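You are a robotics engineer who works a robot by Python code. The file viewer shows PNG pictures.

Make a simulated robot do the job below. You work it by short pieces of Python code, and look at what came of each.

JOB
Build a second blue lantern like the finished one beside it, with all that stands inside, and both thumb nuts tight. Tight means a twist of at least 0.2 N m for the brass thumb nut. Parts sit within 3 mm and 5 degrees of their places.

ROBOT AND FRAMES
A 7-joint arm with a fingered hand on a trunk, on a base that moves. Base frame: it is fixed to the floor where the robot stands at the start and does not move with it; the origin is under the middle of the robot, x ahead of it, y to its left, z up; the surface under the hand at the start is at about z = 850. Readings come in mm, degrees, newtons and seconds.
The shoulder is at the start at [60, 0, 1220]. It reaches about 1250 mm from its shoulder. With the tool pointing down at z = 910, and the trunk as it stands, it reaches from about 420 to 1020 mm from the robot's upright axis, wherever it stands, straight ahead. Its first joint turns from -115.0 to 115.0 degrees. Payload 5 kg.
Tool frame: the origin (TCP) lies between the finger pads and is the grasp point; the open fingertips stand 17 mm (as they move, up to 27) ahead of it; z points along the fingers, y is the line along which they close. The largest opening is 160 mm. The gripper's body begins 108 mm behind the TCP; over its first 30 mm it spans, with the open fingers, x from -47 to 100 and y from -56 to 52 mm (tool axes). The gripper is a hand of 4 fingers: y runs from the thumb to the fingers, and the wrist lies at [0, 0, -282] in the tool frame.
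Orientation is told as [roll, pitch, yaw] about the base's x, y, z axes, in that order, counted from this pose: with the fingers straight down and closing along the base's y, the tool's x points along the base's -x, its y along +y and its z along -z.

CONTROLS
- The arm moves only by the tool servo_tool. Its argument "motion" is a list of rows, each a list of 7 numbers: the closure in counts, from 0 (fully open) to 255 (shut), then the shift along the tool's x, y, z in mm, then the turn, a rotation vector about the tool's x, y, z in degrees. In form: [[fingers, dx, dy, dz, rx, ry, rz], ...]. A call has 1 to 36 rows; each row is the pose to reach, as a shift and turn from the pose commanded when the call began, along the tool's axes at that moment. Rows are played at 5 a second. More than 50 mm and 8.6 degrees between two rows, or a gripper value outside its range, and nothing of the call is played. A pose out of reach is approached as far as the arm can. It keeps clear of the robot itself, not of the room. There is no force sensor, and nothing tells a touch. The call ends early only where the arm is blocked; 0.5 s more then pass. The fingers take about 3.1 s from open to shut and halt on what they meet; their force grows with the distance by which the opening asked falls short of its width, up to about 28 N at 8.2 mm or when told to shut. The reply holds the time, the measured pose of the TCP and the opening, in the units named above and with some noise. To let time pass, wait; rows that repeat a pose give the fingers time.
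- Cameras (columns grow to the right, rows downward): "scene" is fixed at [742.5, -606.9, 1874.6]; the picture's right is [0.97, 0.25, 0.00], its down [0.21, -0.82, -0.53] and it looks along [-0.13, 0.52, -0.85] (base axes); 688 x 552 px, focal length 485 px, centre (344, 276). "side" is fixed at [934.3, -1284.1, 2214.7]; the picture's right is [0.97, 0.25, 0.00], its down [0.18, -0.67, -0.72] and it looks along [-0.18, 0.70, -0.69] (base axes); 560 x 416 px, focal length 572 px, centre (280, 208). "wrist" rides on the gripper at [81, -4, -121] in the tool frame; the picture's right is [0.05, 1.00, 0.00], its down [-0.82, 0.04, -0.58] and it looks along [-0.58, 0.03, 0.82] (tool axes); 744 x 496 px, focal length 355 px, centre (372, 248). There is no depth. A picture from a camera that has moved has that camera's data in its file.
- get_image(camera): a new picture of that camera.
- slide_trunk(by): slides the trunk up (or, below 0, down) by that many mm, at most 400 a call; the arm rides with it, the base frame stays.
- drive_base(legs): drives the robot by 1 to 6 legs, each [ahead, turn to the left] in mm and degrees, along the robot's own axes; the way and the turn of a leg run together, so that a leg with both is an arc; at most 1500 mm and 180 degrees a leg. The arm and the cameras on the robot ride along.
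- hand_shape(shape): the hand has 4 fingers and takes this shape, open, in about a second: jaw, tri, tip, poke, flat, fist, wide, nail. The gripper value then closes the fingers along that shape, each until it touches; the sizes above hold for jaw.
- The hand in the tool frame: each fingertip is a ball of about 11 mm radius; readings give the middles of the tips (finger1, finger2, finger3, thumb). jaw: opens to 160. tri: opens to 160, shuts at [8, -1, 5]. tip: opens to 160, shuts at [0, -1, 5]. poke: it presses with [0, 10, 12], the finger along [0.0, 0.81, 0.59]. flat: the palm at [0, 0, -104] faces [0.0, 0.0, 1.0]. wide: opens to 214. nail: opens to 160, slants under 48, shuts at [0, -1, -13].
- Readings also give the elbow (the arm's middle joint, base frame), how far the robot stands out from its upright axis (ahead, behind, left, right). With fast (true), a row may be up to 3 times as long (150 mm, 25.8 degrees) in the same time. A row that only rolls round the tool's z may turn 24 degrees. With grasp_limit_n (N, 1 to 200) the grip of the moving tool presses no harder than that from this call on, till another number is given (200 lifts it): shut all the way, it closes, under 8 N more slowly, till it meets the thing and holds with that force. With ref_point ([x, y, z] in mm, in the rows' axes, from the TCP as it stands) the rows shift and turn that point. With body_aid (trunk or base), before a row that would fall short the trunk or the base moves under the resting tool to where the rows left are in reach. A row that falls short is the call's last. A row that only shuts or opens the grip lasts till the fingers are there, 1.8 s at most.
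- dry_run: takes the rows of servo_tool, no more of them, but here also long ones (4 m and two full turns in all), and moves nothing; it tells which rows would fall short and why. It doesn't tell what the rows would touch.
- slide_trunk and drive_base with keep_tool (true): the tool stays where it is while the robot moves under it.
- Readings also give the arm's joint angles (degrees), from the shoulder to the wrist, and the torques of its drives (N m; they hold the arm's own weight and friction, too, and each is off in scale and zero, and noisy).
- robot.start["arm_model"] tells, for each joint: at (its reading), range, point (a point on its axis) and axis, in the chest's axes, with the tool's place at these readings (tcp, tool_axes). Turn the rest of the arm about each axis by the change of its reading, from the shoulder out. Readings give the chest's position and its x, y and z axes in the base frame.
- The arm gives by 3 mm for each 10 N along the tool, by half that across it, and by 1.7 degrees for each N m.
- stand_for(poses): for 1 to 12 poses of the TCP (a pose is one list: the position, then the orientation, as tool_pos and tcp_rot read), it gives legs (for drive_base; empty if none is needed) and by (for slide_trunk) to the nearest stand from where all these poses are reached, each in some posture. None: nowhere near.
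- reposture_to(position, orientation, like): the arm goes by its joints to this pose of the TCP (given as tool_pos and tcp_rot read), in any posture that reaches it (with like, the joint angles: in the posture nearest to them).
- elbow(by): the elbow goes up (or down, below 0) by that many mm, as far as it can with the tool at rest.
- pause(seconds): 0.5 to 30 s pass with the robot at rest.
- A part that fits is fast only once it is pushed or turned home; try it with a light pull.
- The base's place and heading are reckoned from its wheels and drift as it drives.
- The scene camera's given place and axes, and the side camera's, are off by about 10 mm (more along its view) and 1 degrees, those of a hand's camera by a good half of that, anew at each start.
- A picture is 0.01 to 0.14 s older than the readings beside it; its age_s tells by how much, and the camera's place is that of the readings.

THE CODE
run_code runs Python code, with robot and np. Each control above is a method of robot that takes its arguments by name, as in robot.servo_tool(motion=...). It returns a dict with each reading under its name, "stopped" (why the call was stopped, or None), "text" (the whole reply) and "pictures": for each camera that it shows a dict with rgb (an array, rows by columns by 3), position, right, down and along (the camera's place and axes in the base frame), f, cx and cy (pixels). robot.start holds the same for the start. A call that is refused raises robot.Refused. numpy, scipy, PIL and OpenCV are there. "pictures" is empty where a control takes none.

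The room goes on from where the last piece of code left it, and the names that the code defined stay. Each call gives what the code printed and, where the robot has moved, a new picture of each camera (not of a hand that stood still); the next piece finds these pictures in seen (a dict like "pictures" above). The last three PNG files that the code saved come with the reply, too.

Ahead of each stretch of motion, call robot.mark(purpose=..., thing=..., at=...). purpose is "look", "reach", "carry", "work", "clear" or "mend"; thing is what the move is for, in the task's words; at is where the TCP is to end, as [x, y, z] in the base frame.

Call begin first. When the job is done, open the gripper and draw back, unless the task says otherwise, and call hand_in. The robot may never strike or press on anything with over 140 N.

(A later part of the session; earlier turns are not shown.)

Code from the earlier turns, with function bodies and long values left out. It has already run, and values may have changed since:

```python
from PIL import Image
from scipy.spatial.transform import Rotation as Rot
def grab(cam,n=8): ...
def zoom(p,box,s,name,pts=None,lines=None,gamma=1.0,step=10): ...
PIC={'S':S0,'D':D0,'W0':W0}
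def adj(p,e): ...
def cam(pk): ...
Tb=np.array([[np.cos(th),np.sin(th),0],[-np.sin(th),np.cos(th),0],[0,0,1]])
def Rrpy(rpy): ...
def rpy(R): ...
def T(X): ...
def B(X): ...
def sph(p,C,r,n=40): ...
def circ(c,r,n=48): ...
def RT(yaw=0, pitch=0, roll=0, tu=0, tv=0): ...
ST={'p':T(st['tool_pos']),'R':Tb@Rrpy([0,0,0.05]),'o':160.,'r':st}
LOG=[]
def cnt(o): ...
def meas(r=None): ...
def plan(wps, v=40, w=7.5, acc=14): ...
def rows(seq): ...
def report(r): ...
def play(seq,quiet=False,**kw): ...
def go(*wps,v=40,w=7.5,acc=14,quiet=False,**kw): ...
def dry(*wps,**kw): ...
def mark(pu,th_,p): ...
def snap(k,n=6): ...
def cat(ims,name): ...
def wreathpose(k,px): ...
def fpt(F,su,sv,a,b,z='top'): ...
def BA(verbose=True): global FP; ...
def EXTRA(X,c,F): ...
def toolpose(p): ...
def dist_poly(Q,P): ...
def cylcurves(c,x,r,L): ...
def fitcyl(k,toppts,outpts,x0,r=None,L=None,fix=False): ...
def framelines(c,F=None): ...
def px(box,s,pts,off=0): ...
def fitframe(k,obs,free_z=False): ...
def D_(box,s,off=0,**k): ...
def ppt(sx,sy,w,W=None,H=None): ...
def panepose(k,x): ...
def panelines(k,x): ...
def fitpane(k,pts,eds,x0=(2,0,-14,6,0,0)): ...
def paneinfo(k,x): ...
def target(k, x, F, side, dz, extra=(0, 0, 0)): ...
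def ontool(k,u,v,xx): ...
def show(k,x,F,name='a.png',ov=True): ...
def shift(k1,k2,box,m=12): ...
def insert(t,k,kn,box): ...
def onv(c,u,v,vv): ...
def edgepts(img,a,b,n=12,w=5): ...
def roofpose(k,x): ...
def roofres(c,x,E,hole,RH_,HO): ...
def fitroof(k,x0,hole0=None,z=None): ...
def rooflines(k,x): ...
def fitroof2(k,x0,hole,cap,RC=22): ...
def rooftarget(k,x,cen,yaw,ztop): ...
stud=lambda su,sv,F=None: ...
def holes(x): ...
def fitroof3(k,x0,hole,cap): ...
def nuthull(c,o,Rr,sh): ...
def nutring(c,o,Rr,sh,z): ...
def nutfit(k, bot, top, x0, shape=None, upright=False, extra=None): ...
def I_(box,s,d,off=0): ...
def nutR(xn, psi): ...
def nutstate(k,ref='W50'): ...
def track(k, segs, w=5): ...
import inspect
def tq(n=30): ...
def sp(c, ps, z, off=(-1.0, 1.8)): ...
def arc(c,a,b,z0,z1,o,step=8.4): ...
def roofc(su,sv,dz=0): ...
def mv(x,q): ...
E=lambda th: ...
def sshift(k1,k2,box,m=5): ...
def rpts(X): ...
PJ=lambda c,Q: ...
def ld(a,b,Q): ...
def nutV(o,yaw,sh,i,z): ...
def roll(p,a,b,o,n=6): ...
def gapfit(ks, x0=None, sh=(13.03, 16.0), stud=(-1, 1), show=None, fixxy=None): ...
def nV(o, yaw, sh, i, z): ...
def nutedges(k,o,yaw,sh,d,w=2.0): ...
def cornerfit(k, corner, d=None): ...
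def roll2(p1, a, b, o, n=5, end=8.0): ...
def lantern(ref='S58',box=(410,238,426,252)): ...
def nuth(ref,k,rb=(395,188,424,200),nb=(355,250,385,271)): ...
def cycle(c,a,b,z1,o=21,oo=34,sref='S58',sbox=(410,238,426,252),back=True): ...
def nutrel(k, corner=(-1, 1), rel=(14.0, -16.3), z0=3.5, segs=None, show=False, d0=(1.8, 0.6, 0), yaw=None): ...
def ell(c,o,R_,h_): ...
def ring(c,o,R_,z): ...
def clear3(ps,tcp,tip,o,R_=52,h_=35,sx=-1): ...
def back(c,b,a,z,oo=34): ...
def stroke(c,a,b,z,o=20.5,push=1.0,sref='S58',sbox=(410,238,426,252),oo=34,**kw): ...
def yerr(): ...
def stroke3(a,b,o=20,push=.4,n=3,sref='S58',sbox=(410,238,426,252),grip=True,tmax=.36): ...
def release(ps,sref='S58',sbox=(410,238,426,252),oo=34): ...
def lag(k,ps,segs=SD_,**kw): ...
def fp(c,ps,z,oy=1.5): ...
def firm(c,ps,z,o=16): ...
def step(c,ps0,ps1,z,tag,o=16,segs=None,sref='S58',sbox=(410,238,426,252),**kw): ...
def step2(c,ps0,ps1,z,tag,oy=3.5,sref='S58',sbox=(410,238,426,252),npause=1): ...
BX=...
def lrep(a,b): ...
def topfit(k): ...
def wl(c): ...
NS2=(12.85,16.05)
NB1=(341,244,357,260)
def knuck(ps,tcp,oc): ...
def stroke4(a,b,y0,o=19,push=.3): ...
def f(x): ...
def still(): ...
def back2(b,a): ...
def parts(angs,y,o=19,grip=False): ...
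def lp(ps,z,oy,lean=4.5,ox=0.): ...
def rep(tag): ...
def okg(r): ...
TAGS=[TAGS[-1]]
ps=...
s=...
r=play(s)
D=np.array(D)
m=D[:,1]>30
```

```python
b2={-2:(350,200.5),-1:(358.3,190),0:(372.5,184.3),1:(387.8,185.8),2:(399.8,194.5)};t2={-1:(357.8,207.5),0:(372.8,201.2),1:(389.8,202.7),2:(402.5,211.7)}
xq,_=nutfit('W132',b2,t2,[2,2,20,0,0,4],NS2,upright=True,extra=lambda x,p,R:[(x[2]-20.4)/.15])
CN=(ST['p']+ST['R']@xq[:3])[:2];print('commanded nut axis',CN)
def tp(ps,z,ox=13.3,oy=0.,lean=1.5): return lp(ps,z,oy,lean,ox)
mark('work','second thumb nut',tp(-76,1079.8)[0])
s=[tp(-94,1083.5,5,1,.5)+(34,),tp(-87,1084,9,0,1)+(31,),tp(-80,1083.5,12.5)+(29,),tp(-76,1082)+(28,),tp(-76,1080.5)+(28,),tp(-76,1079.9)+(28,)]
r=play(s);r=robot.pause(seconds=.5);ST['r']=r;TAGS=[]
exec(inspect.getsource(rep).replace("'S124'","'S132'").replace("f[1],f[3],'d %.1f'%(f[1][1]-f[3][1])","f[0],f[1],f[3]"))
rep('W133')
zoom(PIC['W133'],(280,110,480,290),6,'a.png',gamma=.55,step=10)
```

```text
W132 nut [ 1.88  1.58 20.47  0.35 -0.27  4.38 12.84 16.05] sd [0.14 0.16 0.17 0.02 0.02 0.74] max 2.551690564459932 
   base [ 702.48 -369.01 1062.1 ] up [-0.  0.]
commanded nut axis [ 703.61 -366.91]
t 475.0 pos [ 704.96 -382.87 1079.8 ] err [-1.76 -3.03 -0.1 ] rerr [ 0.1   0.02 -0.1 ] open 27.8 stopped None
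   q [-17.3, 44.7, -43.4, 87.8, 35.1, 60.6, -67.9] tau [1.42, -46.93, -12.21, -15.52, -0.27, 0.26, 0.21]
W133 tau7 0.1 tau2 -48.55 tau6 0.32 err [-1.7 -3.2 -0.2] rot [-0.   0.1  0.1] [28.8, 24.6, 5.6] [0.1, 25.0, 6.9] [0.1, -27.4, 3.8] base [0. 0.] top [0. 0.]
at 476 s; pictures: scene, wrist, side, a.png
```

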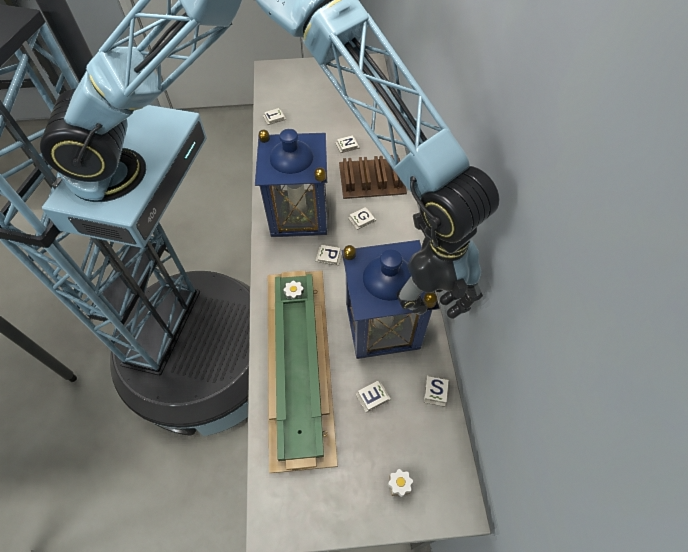

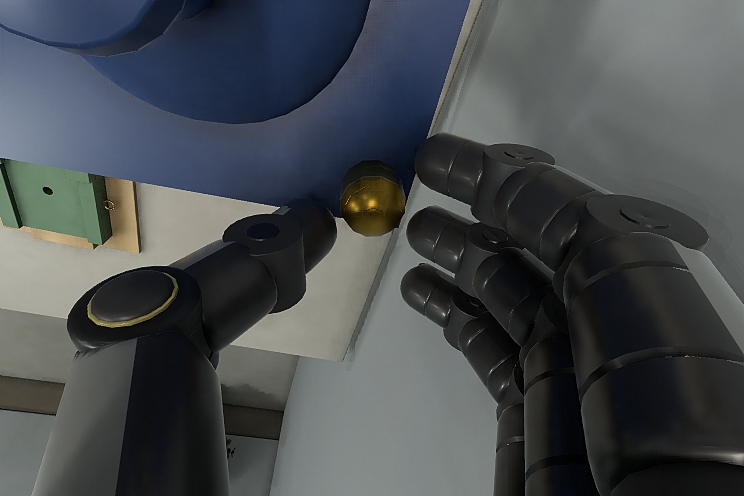

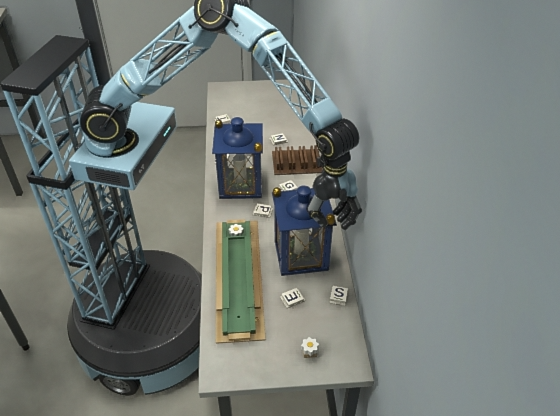

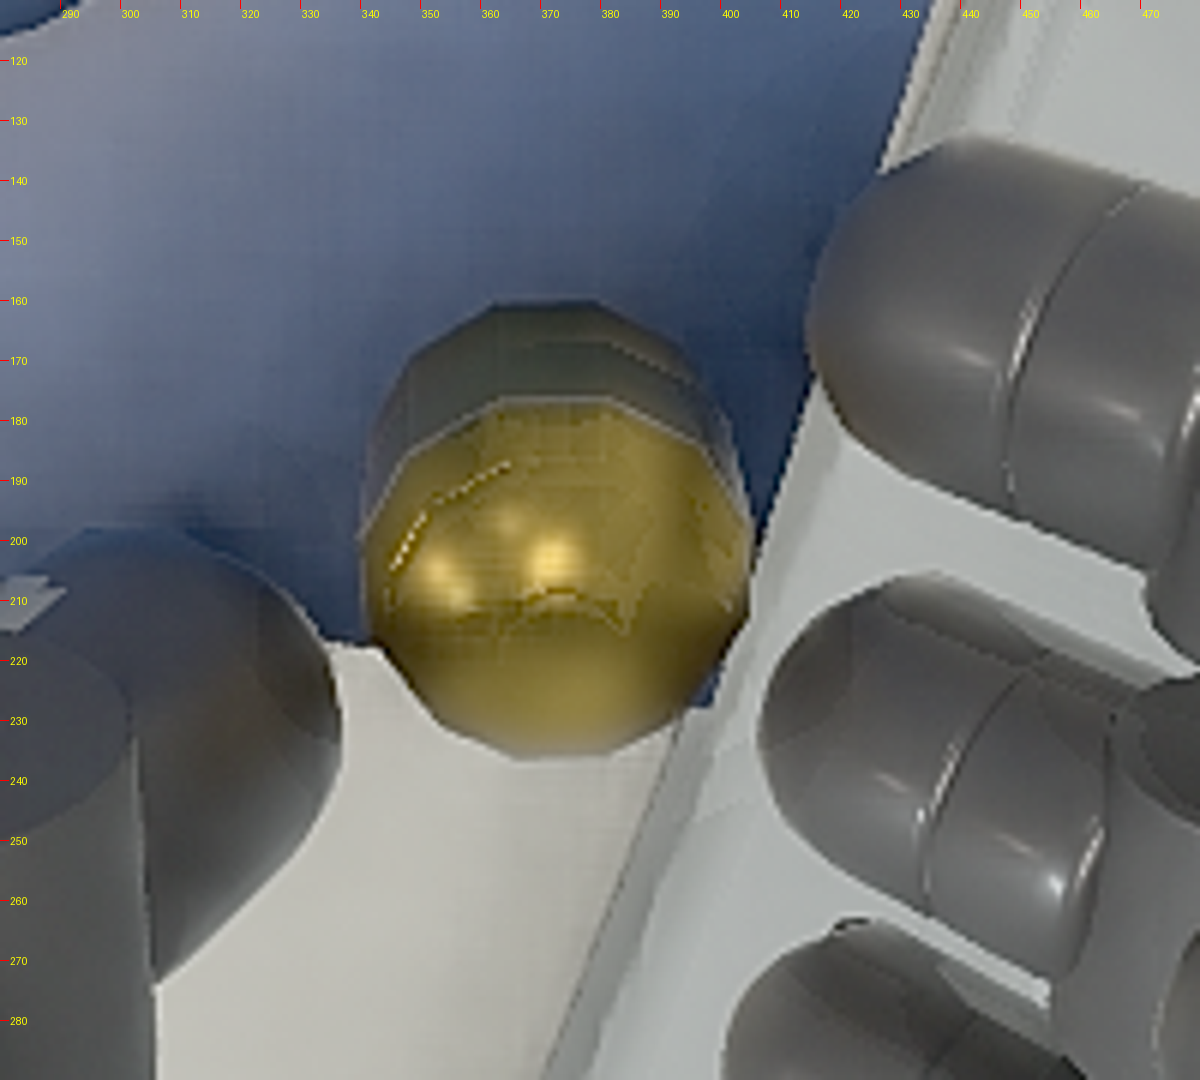

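```python
b2={-1:(348.5,169),0:(362.3,160.3),1:(379,160),2:(393,167.7)};t2={-1:(348,185.5),0:(363,176.7),1:(381,176.3),2:(396.3,184.5)}
xq,_=nutfit('W133',b2,t2,[14,0,18,0,0,0],NS2,upright=True,extra=lambda x,p,R:[(x[2]-17.8)/.15])
OX=13.3-(xq[0]-13.4);OY=0-(xq[1]-(-.3));print(OX,OY)
play([tp(-76,1079.7,OX,OY)+(22,),tp(-76,1079.7,OX,OY)+(10,)],quiet=True);r=rep('W134');print(r['opening'],r['fingertips'][2])
zoom(PIC['W134'],(280,110,480,290),6,'a.png',gamma=.5,step=10)
```

```text
W133 nut [13.5  -1.3  17.85  1.33 -0.1  -3.07 12.84 16.05] sd [0.1  0.14 0.16 0.02 0.02 0.57] max 2.0057651562258627 
   base [ 703.71 -369.45 1062.34] up [-0.  0.]
13.198090162075827 0.9984956107013518
W134 tau7 0.05 tau2 -49.53 tau6 0.38 err [-1.3 -2.4  0.7] rot [-0.   0.1  0.1] [29.6, 14.0, 3.9] [0.9, 18.3, 5.9] [-0.2, -17.2, 2.8] base [0. 0.] top [0. 0.]
14.7 [-30.3, 10.9, 3.9]
at 477 s; pictures: scene, wrist, side, a.png
```

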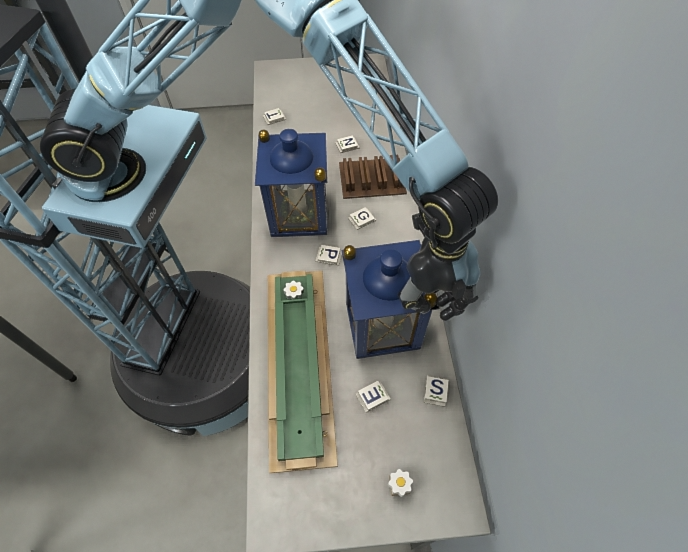

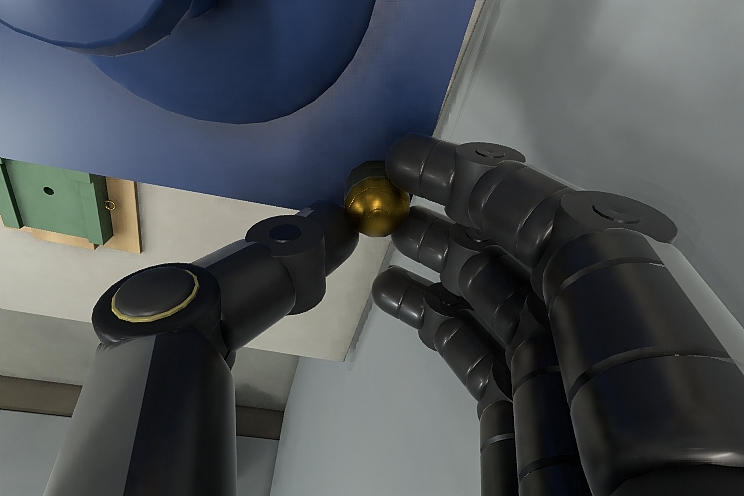

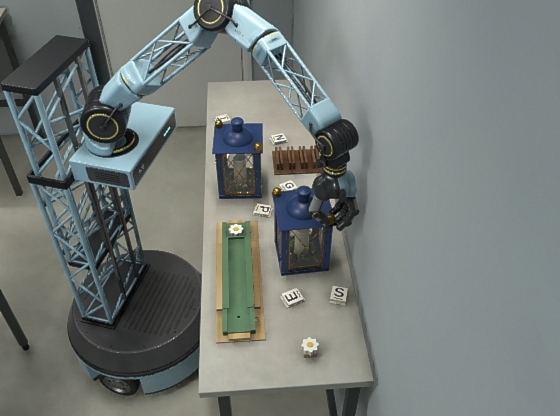

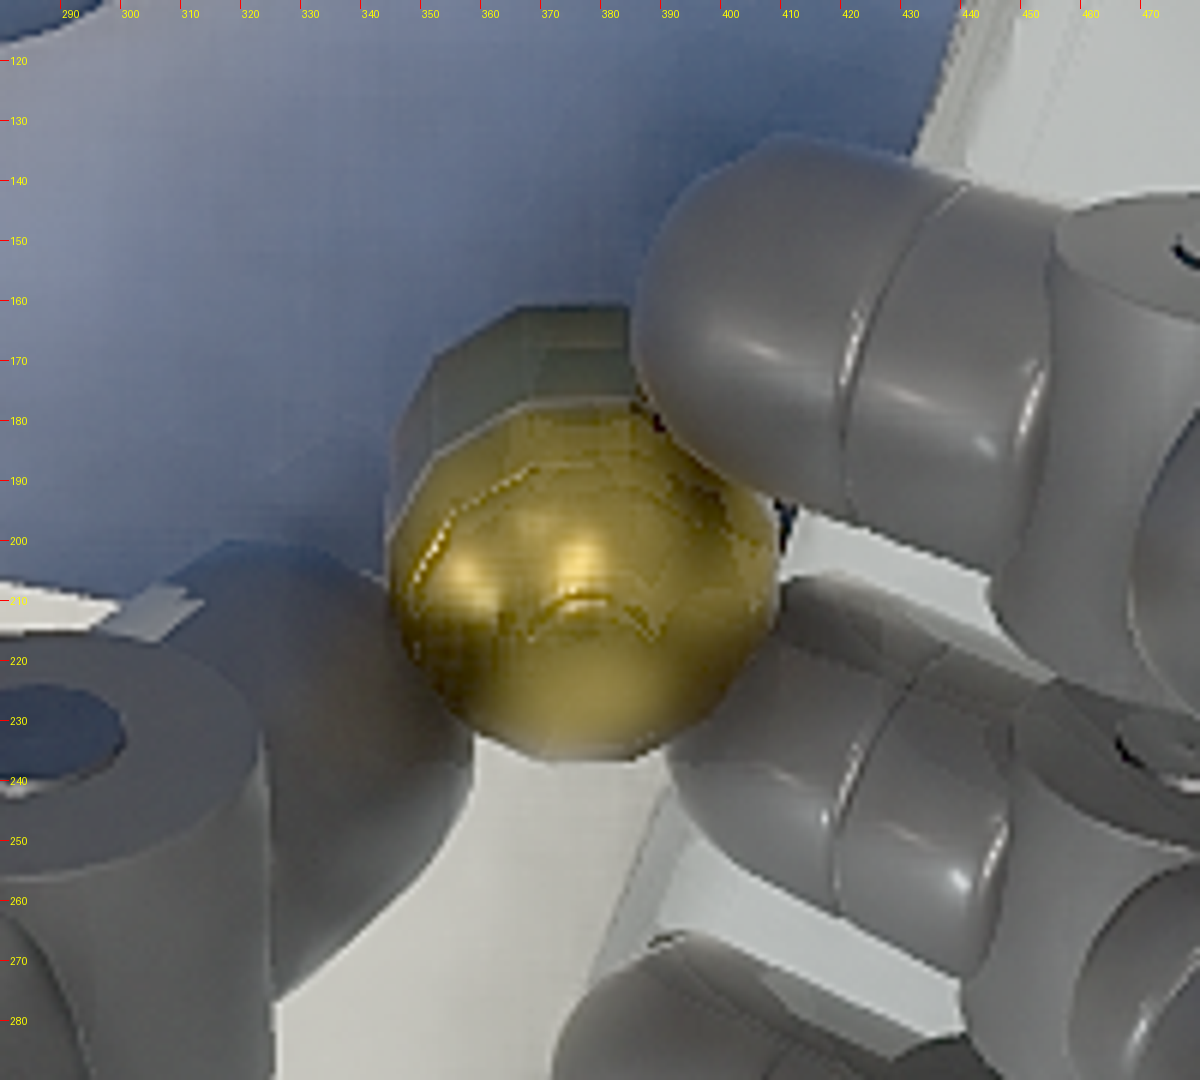

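```python
TAGS=['W134'];BNR=(349,350,363,364)
play([tp(-76,1079.4,OX,OY)+(0,)],quiet=True);r=rep('W135');print(r['opening'],r['fingertips'][2])
def ok3(r):f=r['fingertips'];return f[1][1]-f[3][1]>27.5 and np.abs(lantern('S132',BNR)).max()<.7
ps=-76
if ok3(r):
  for j,q in enumerate((-81,-86,-91,-96)):
    play([tp(a,1079.3,OX,OY)+(0,) for a in np.linspace(ps,q,3)[1:]],quiet=True);ps=q;t1=ST['r']['joint torques'][6];ST['r']=robot.pause(seconds=.5);r=rep('W135s%d'%j);print('    first reading',t1)
    if (t1+r['joint torques'][6])/2>.5 or not ok3(r):break
cat([zoom(PIC[q],(340,152,415,245),4,None,gamma=.45) for q in TAGS[1:]],'a.png')
```

```text
W135 tau7 0.17 tau2 -49.8 tau6 0.58 err [-1.7 -2.8  1.1] rot [-0.   0.1  0.1] [30.1, 12.9, 4.9] [0.9, 18.3, 5.9] [0.0, -16.1, 3.5] base [0. 0.] top [0. 0.]
11.8 [-30.2, 5.2, 1.7]
W135s0 tau7 0.26 tau2 -48.61 tau6 0.45 err [-0.3 -3.3  0.3] rot [-0.1 -0.1 -0.3] [30.1, 12.9, 4.9] [0.1, 17.7, 6.0] [0.0, -16.1, 3.5] base [0. 0.] top [0. 0.]
    first reading 0.25
W135s1 tau7 0.25 tau2 -48.07 tau6 0.0 err [-0.  -3.2  0. ] rot [ 0.1  0.  -0.3] [30.1, 12.9, 4.9] [-0.5, 18.0, 7.0] [-0.2, -15.6, 3.0] base [0. 0.] top [0. 0.]
    first reading 0.15
W135s2 tau7 0.26 tau2 -47.51 tau6 0.88 err [-0.2 -3.9 -0.8] rot [-0.1  0.1 -0.5] [30.1, 12.9, 4.9] [-0.5, 18.0, 7.0] [0.3, -14.4, 2.6] base [0. 0.] top [0. 0.]
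    first reading 0.34
W135s3 tau7 0.48 tau2 -48.94 tau6 0.19 err [-1.3 -3.4 -0.2] rot [-0.1  0.2 -0.5] [30.1, 12.9, 4.9] [0.1, 14.8, 6.2] [0.3, -14.4, 2.6] base [0. 0.] top [0. 0.]
    first reading 0.38
at 483 s; pictures: scene, wrist, side, a.png
```

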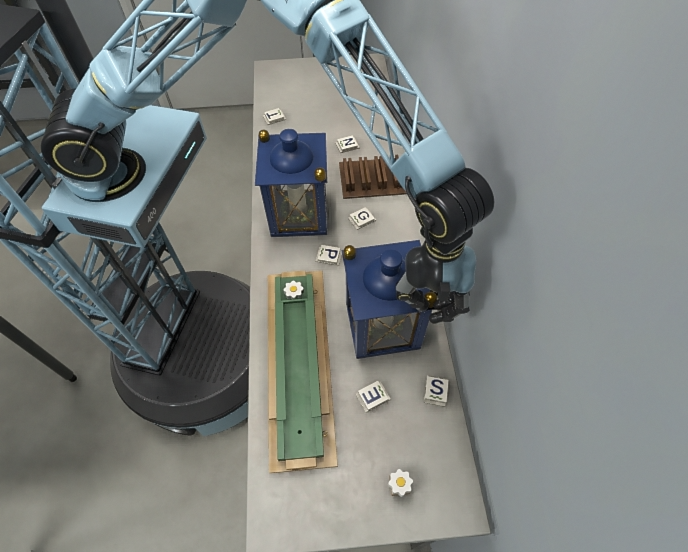

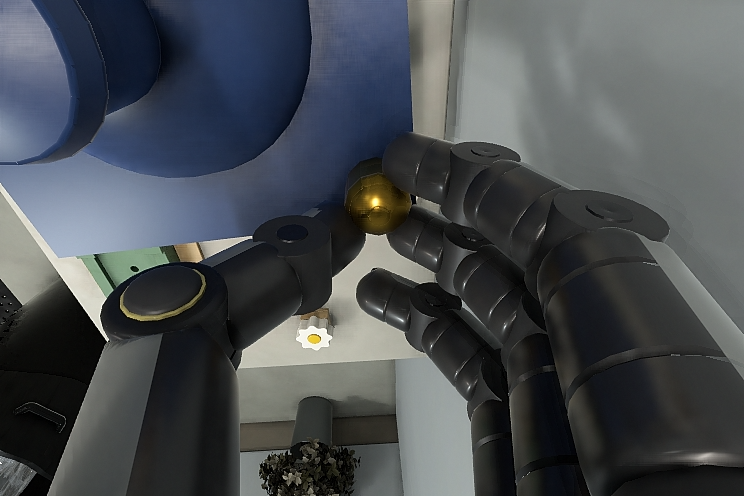

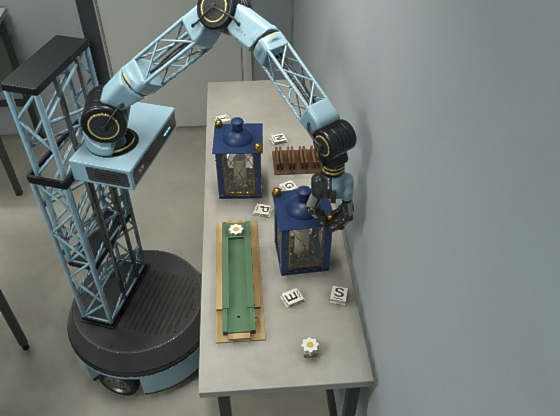

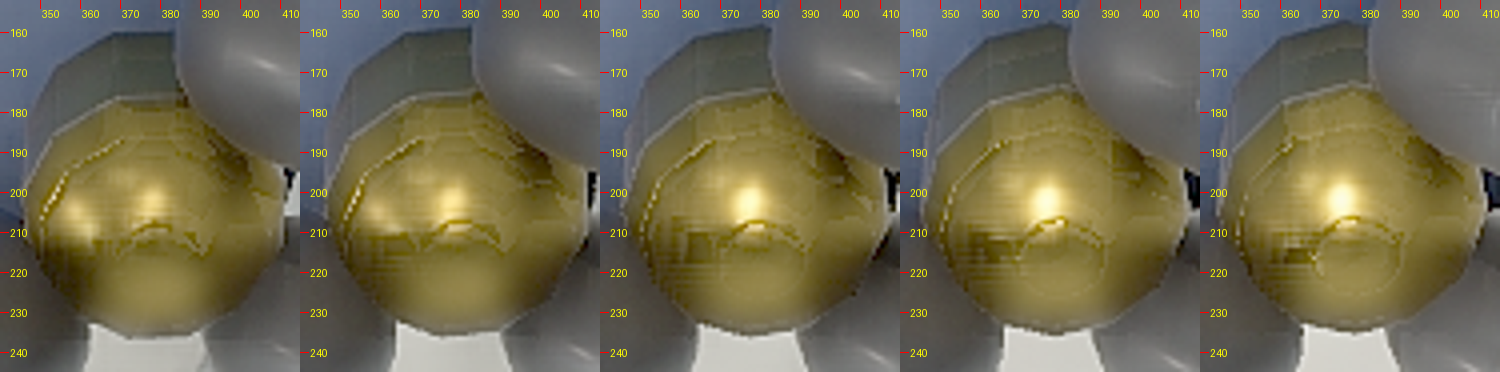

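```python
def avg(n=3):
    t=[]
    for i in range(n):ST['r']=robot.pause(seconds=.5);t.append(ST['r']['joint torques'])
    t=np.array(t);print('    tau7',t[:,6],'mean all',t.mean(0).round(2));return t[:,6].mean()
t=avg(2);TAGS=[TAGS[-1]]
for j,q in enumerate((-100,-104,-108)):
    play([tp(a,1079.4,OX,OY)+(0,) for a in np.linspace(ps,q,3)[1:]],quiet=True);ps=q;print('first',ST['r']['joint torques'][6]);t=avg(2);r=rep('W136s%d'%j)
    f=r['fingertips']
    if t>.53 or f[1][1]-f[3][1]<25 or np.abs(lantern('S132',BNR)).max()>.7:break
cat([zoom(PIC[q],(340,152,415,245),5,None,gamma=.45) for q in TAGS],'a.png')
```

```text
tau7 [0.31 0.52] mean all [ -1.79 -48.54 -11.33 -17.34   0.86   0.24   0.42]
first 0.38
    tau7 [0.38 0.36] mean all [ -1.96 -49.18 -11.46 -17.02   0.9    0.63   0.37]
W136s0 tau7 0.36 tau2 -49.33 tau6 0.66 err [-0.9 -2.2 -1.6] rot [ 0.1  0.1 -0.3] [30.1, 12.9, 4.9] [0.1, 14.8, 6.2] [0.3, -14.4, 2.6] base [0. 0.] top [0. 0.]
first 0.5
    tau7 [0.53 0.43] mean all [ -1.34 -48.98 -12.59 -16.69   0.66   0.58   0.48]
W136s1 tau7 0.43 tau2 -49.16 tau6 0.55 err [-0.8 -3.6 -0.7] rot [ 0.1  0.1 -0.4] [29.9, 11.7, 4.5] [0.1, 14.8, 6.2] [0.3, -14.4, 2.6] base [0. 0.] top [0. 0.]
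first 0.5
    tau7 [0.58 0.48] mean all [ -1.22 -48.74 -12.48 -15.64   0.46   0.9    0.53]
W136s2 tau7 0.48 tau2 -48.5 tau6 0.95 err [-0.8 -3.1 -0.7] rot [ 0.1 -0.1 -0.5] [29.9, 11.7, 4.5] [0.1, 14.8, 6.2] [0.3, -14.4, 2.6] base [0. 0.] top [0. 0.]
at 489 s; pictures: scene, wrist, side, a.png
```

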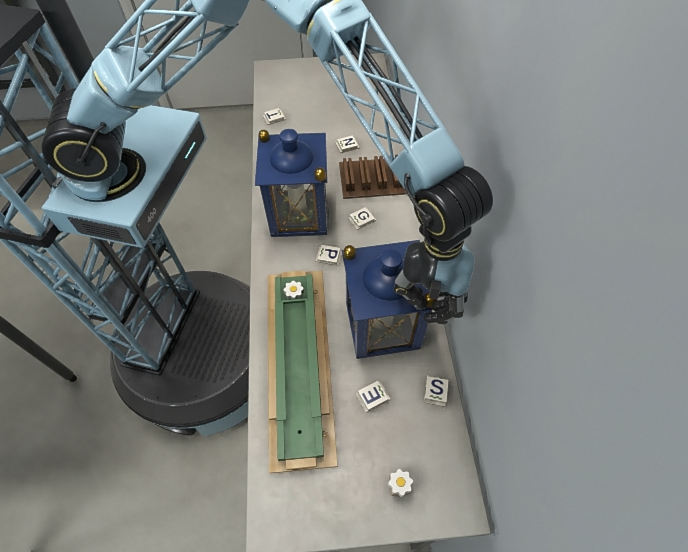

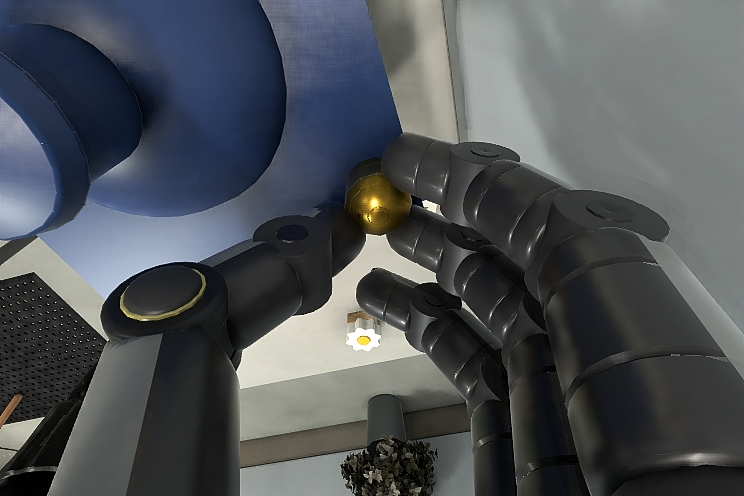

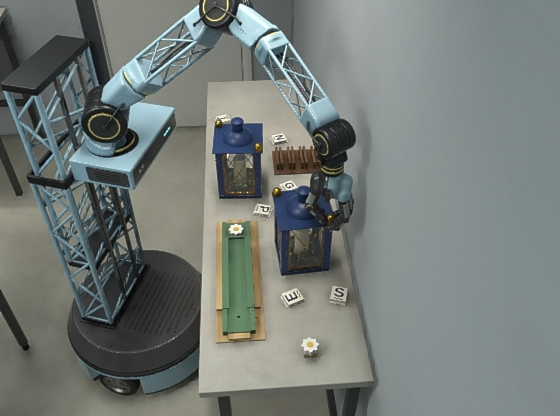

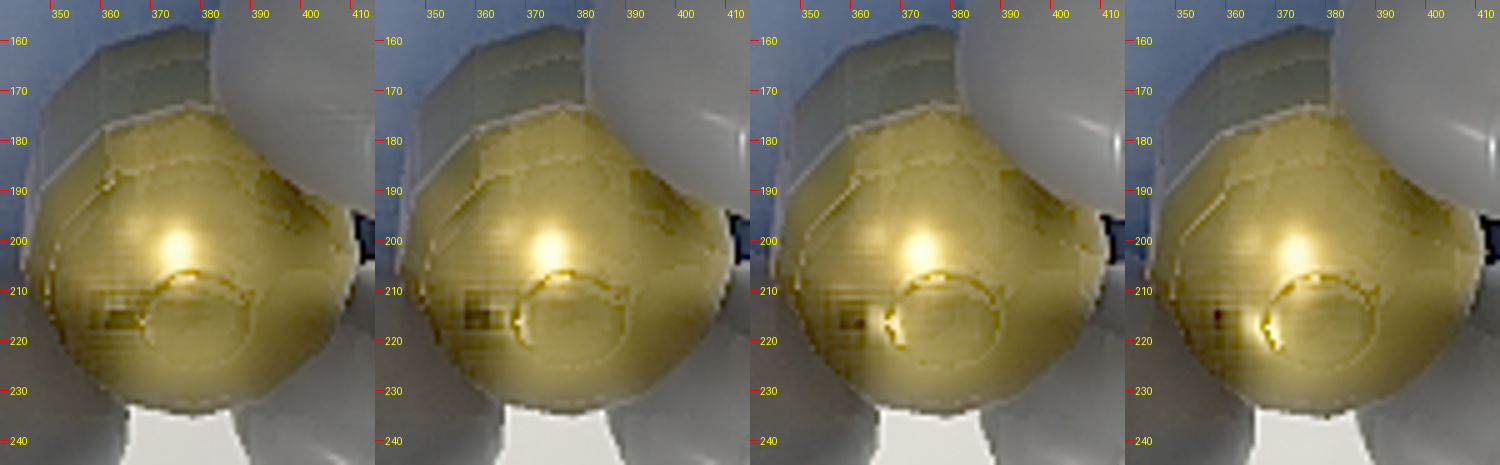

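```python
print(ST['p'],ST['o']);report(ST['r']);print(ST['r']['fingertips'])
snap('W137');PIC['S137']=grab('scene',6);PIC['D137']=grab('side',6)
Image.fromarray(PIC['W137']['rgb']).resize((1116,744)).save('a.png')
zoom(PIC['S137'],(330,120,500,290),6,'b.png')
print(BX,BNR,NB1)
for l in LOG[-12:]:print(l[0]['p'],l[0]['o'],l[1]['opening'],l[1]['joint torques'])
```

```text
[ 698.47 -379.11 1079.4 ] 0
t 488.9 pos [ 697.69 -382.17 1078.7 ] err [-0.78 -3.05 -0.7 ] rerr [-0.06  0.13  0.5 ] open 10.4 stopped None
   q [-21.5, 46.8, -50.3, 89.5, 40.0, 61.6, -40.4] tau [-0.86, -48.5, -12.52, -15.8, 0.38, 0.95, 0.48]
[[29.9, 11.7, 4.5], [0.1, 14.8, 6.2], [-30.2, 5.2, 1.7], [0.3, -14.4, 2.6]]
{'FLroof': (410, 238, 426, 252), 'FRroof': (428, 306, 440, 318), 'stud': (421, 300, 430, 311), 'knob': (376, 250, 402, 272), 'NRroof': (344, 314, 356, 326), 'baseNR': (346, 350, 360, 364), 'baseFR': (410, 346, 422, 358), 'pane': (365, 325, 405, 350)} (349, 350, 363, 364) (341, 244, 357, 260)
[ 698.06 -368.03 1079.  ] 0 10.2 [-0.03, -47.2, -13.08, -18.26, 0.56, -0.02, 0.01]
[ 701.57 -368.52 1082.5 ] 36 36.5 [0.57, -47.6, -13.86, -15.75, -0.33, 0.4, 0.06]
[ 706.72 -379.84 1079.9 ] 28 27.8 [1.42, -46.93, -12.21, -15.52, -0.27, 0.26, 0.21]
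[ 705.72 -379.98 1079.7 ] 10 14.7 [-0.92, -49.53, -11.07, -17.04, 0.41, 0.38, 0.05]
[ 705.72 -379.98 1079.4 ] 0 11.8 [-2.35, -49.8, -10.11, -17.67, 0.73, 0.58, 0.17]
[ 704.58 -380.12 1079.3 ] 0 10.9 [-1.86, -48.15, -11.29, -16.76, 0.63, 0.39, 0.25]
[ 703.42 -380.15 1079.3 ] 0 11.0 [-0.68, -49.34, -11.1, -16.89, 0.61, 0.25, 0.15]
[ 702.27 -380.08 1079.3 ] 0 10.2 [-0.85, -48.54, -11.05, -16.32, 0.53, 0.78, 0.34]
[ 701.12 -379.92 1079.3 ] 0 10.2 [-1.43, -50.19, -11.41, -17.47, 0.92, 0.19, 0.38]
[ 700.22 -379.71 1079.4 ] 0 10.1 [-1.84, -49.55, -11.53, -17.01, 0.94, 0.7, 0.38]
[ 699.34 -379.44 1079.4 ] 0 10.4 [-0.39, -48.52, -12.87, -16.8, 0.44, 0.75, 0.5]
[ 698.47 -379.11 1079.4 ] 0 10.4 [-0.99, -48.54, -12.48, -15.88, 0.55, 0.94, 0.5]
at 489 s; pictures: a.png, b.png
```

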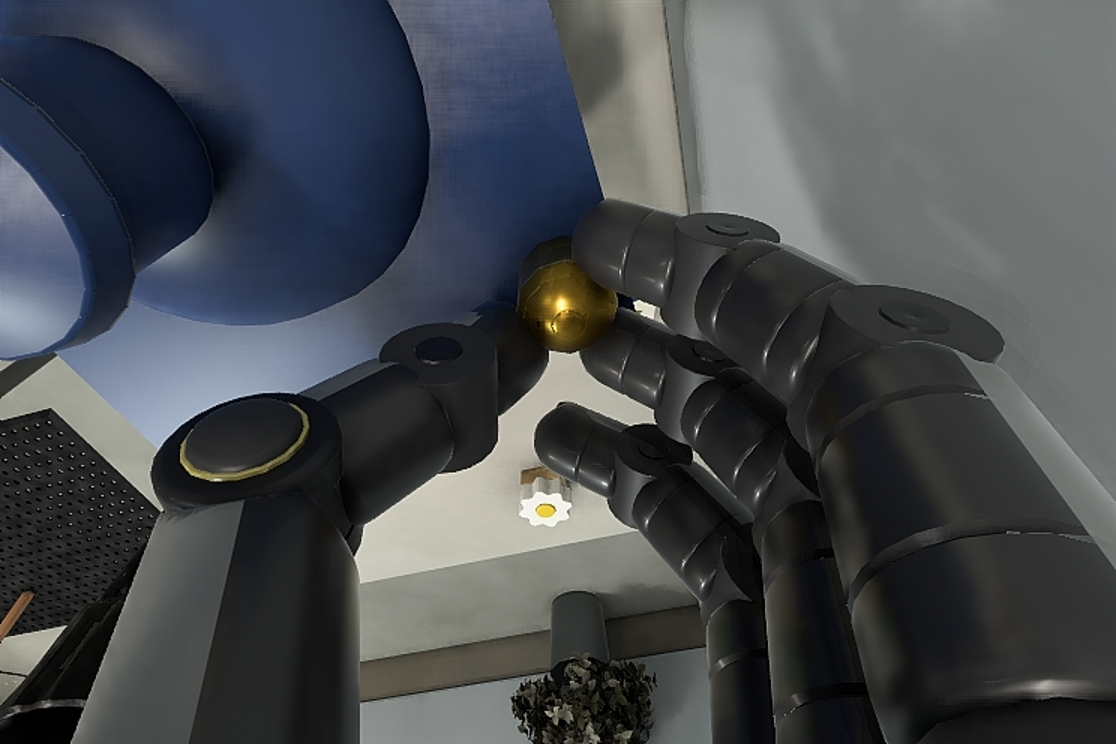

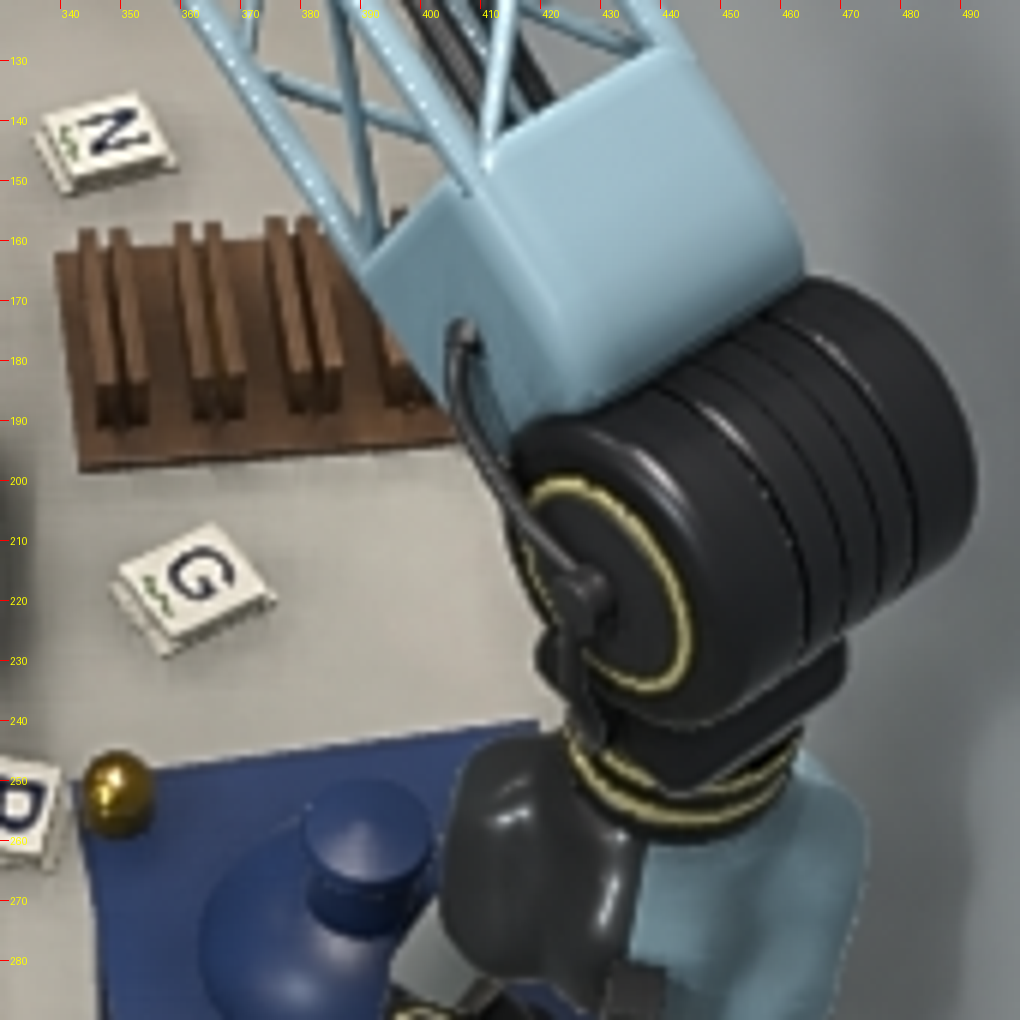

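```python
print([ (j['range'],j['at']) for j in robot.start['arm_model']['joints']] if 'joints' in robot.start['arm_model'] else robot.start['arm_model'])
CN2=CN.copy()
CN=np.array([560.4,-246.])
oc=np.array([631.5,-308,1062.])
for ps in range(-165,-260,-10):
    p,R=tp(ps,1079.4,13.3,0)
    # finger 1 side vs knob
    f1=min(np.linalg.norm((p+R@np.array([30+14,y,0]))[:2]-oc[:2]) for y in np.linspace(20,95,16))-22
    print(ps,p.round(1),'f1-dome',round(clear3(ps,p,26,oc,52,32.5,1),1),round(clear3(ps,p,12,oc,52,32.5,1),1),'f1-knob',round(f1,1),'thumb-knob',knuck(ps,p,oc))
CN1=CN.copy()
p1,R1=tp(-187,1100,13.3,0);p2,R2=tp(-230,1079.4,13.3,0);p3,R3=tp(-187,1079.4)
CN=CN2.copy()
pu=ST['p']+[0,0,92]
r=dry(dict(p=pu,r=25),dict(p=np.r_[p1[:2],1172],R=R1,r=25),dict(p=p1),dict(p=p3),dict(p=p2,R=R2))
print({k:v for k,v in r.items() if k not in('pictures','text')})
print([ (l[1]['joint angles']) for l in LOG[-9:]])
```

```text
{'at': [-17.51, 15.97, 27.79, 104.09, -8.35, 61.96, -41.68], 'range': [[-112.0, 112.0], [-18.0, 155.0], [-147.0, 147.0], [2.0, 147.0], [-164.0, 164.0], [-115.0, 115.0], [-172.0, 172.0]], 'point': [[59.9, -0.2, -99.9], [59.9, -0.2, 0.1], [99.2, 12.1, 144.1], [219.8, 71.3, 469.5], [324.4, 179.3, 438.0], [508.3, 385.9, 290.7], [508.3, 385.9, 220.7]], 'axis': [[0.0001, 0.0002, -1.0], [-0.3009, 0.9536, 0.0002], [0.2623, 0.0826, 0.9615], [-0.6937, 0.7088, 0.1283], [0.5868, 0.6594, -0.47], [-0.747, 0.6649, 0.0001], [-0.0001, 0.0001, -1.0]], 'slides': [False, False, False, False, False, False, False], 'tcp': [508.3, 386.0, 9.0], 'tool_axes': [[-1.0, -0.0001, 0.0001], [-0.0001, 1.0, 0.0001], [-0.0001, 0.0001, -1.0]]}
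-165 [ 547.5 -249.3 1079.4] f1-dome -2.4 4.7 f1-knob -0.0 thumb-knob 141.2
-175 [ 547.1 -247.  1079.4] f1-dome 0.3 6.5 f1-knob 12.8 thumb-knob 136.1
-185 [ 547.2 -244.7 1079.4] f1-dome 3.9 8.8 f1-knob 23.5 thumb-knob 129.7
-195 [ 547.6 -242.4 1079.4] f1-dome 7.7 11.2 f1-knob 32.0 thumb-knob 122.2
-205 [ 548.4 -240.3 1079.4] f1-dome 11.7 13.0 f1-knob 38.0 thumb-knob 113.6
-215 [ 549.6 -238.3 1079.4] f1-dome 16.3 14.7 f1-knob 41.9 thumb-knob 104.1
-225 [ 551.1 -236.5 1079.4] f1-dome 21.3 17.1 f1-knob 46.7 thumb-knob 93.6
-235 [ 552.9 -235.  1079.4] f1-dome 26.6 20.0 f1-knob 52.3 thumb-knob 82.2
-245 [ 554.9 -233.9 1079.4] f1-dome 31.9 23.2 f1-knob 58.4 thumb-knob 70.1
-255 [ 557.1 -233.1 1079.4] f1-dome 37.1 26.6 f1-knob 64.7 thumb-knob 57.5
24 every row is in reach
fingertips at the last pose, as now bent (base frame): [[618.0, -71.0, 1074.0], [591.0, -59.0, 1073.0], [571.0, -34.0, 1077.0], [607.0, -32.0, 1076.0]]
{'stopped': None, 'every row is in reach': '', 'fingertips at the last pose, as now bent (base frame)': [[618.0, -71.0, 1074.0], [591.0, -59.0, 1073.0], [571.0, -34.0, 1077.0], [607.0, -32.0, 1076.0]]}
[[-17.3, 44.6, -43.4, 88.1, 35.1, 60.4, -68.1], [-17.3, 44.6, -43.4, 88.1, 35.1, 60.3, -68.1], [-17.7, 44.7, -44.2, 88.5, 35.8, 60.1, -64.3], [-18.3, 45.1, -45.2, 88.5, 36.3, 60.6, -59.7], [-18.8, 45.2, -46.0, 88.9, 37.2, 60.5, -55.5], [-19.8, 46.0, -48.0, 88.9, 38.7, 61.3, -51.7], [-20.5, 46.2, -48.8, 89.2, 39.2, 61.2, -47.8], [-21.0, 46.5, -49.6, 89.4, 39.6, 61.4, -44.1], [-21.5, 46.8, -50.3, 89.5, 40.0, 61.6, -40.4]]
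at 489 s; pictures: scene, wrist, side
```

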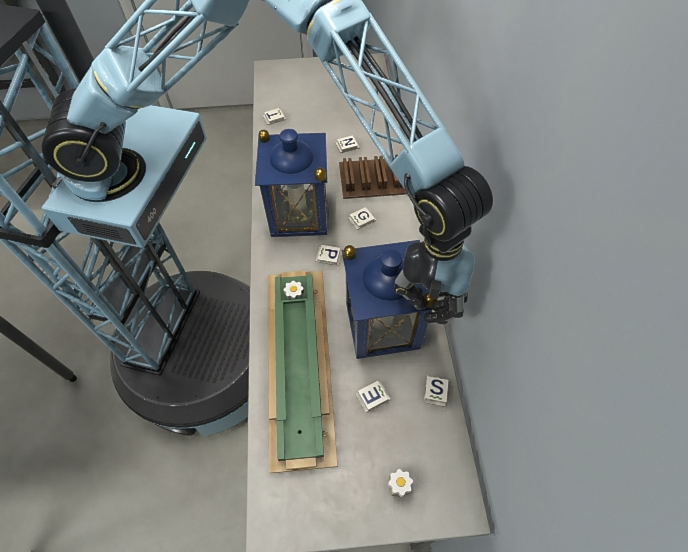

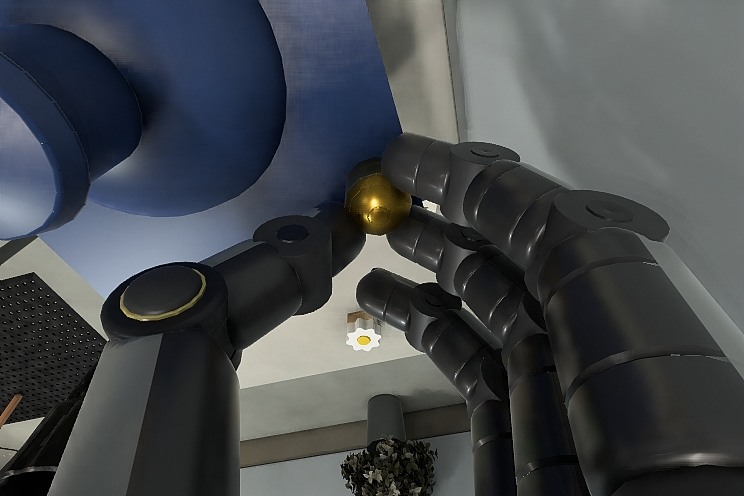

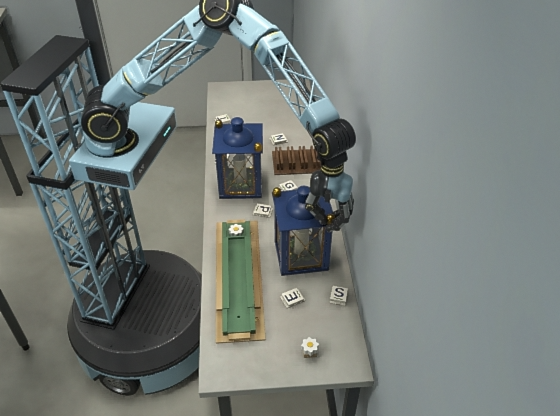

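```python
CN=CN2.copy()
p0,R0_=ST['p'].copy(),ST['R'].copy()
mark('clear','brass thumb nut (second)',p0+[0,0,16])
seq=[(np.r_[p0[:2],z],R0_,o) for o,z in((6,1079.4),(12,1079.4),(17,1079.8),(21,1080.5),(25,1081.5),(28,1083),(28,1087),(28,1093))]
play(seq)
print(ST['r']['fingertips'],lantern('S132',BNR),lantern('S132',NB1))
snap('W138')
Image.fromarray(PIC['W138']['rgb']).resize((1116,744)).save('a.png')
```

```text
t 491.5 pos [ 698.99 -381.45 1093.1 ] err [ 0.52 -2.34  0.1 ] rerr [-0.16  0.16 -0.1 ] open 27.7 stopped None
   q [-21.8, 46.0, -50.8, 88.9, 39.3, 62.7, -39.2] tau [0.89, -46.0, -14.21, -15.83, -0.4, 0.44, 0.25]
[[30.2, 24.0, 5.8], [-0.3, 24.1, 6.1], [-30.0, 23.4, 5.9], [0.5, -26.6, 4.3]] [0. 0.] [0. 0.]
at 491 s; pictures: scene, wrist, side, a.png
```

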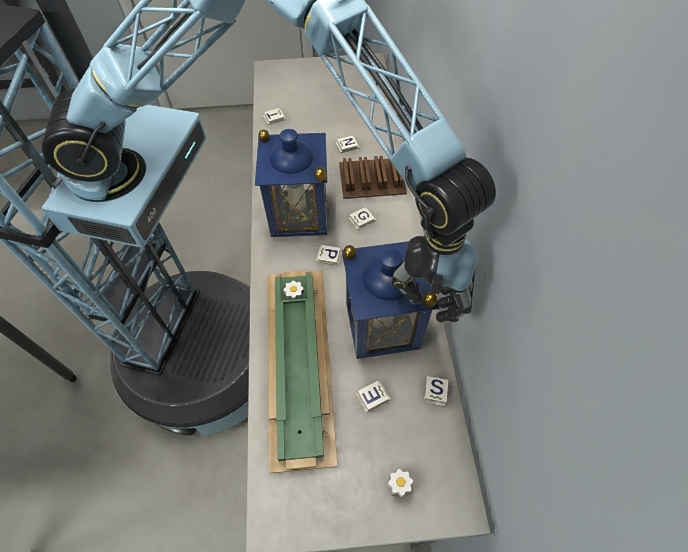

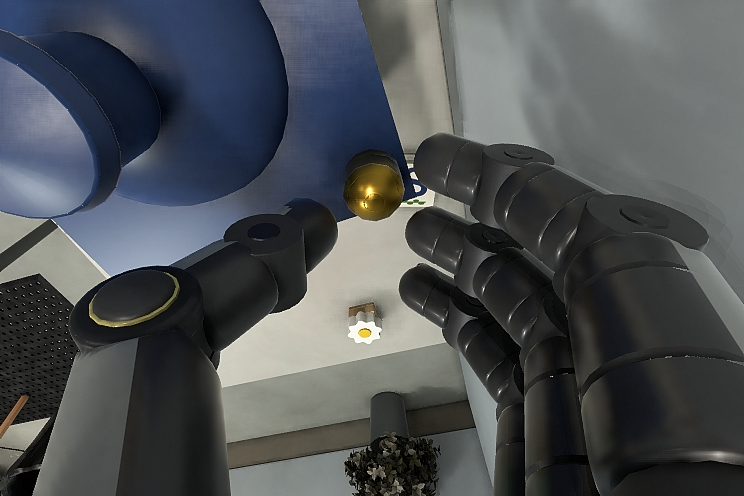

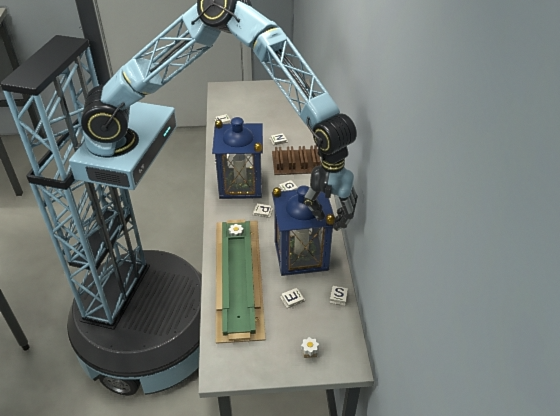

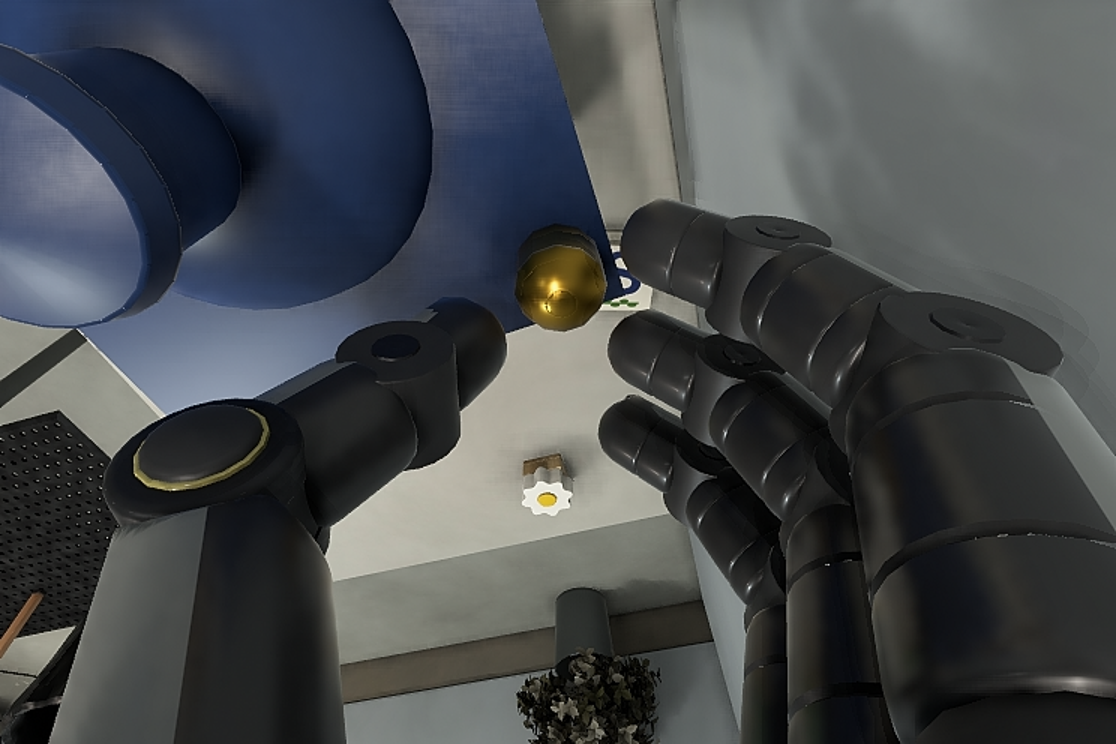

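```python
CN=CN1.copy()
PS1=-203
p1,R1=tp(PS1,1098,13.3,0)
mark('reach','brass thumb nut (first)',tp(PS1,1079.6)[0])
Rm=tp(-196,1098)[1]
go(dict(p=np.r_[ST['p'][:2],1172],r=18),dict(p=np.r_[p1[:2],1172],R=R1,r=22),dict(p=p1,v=25))
print(ST['r']['fingertips'],lantern('S132',BNR))
snap('W139')
Image.fromarray(PIC['W139']['rgb']).resize((1116,744)).save('a.png')
zoom(PIC['W139'],(330,130,420,230),10,'b.png',gamma=.6)
```

```text
t 495.9 pos [ 547.84 -242.68 1097.7 ] err [-0.37 -1.99 -0.3 ] rerr [-0.26 -0.11 -0.2 ] open 27.6 stopped None
   q [-54.1, 46.7, -80.7, 119.1, 51.9, 62.8, 42.2] tau [1.54, -32.93, -15.52, -12.6, -0.35, 0.14, 0.14]
[[30.2, 24.0, 5.8], [-0.3, 24.1, 6.1], [-30.0, 23.4, 5.9], [0.2, -26.4, 4.0]] [0. 0.]
at 496 s; pictures: scene, wrist, side, a.png, b.png
```

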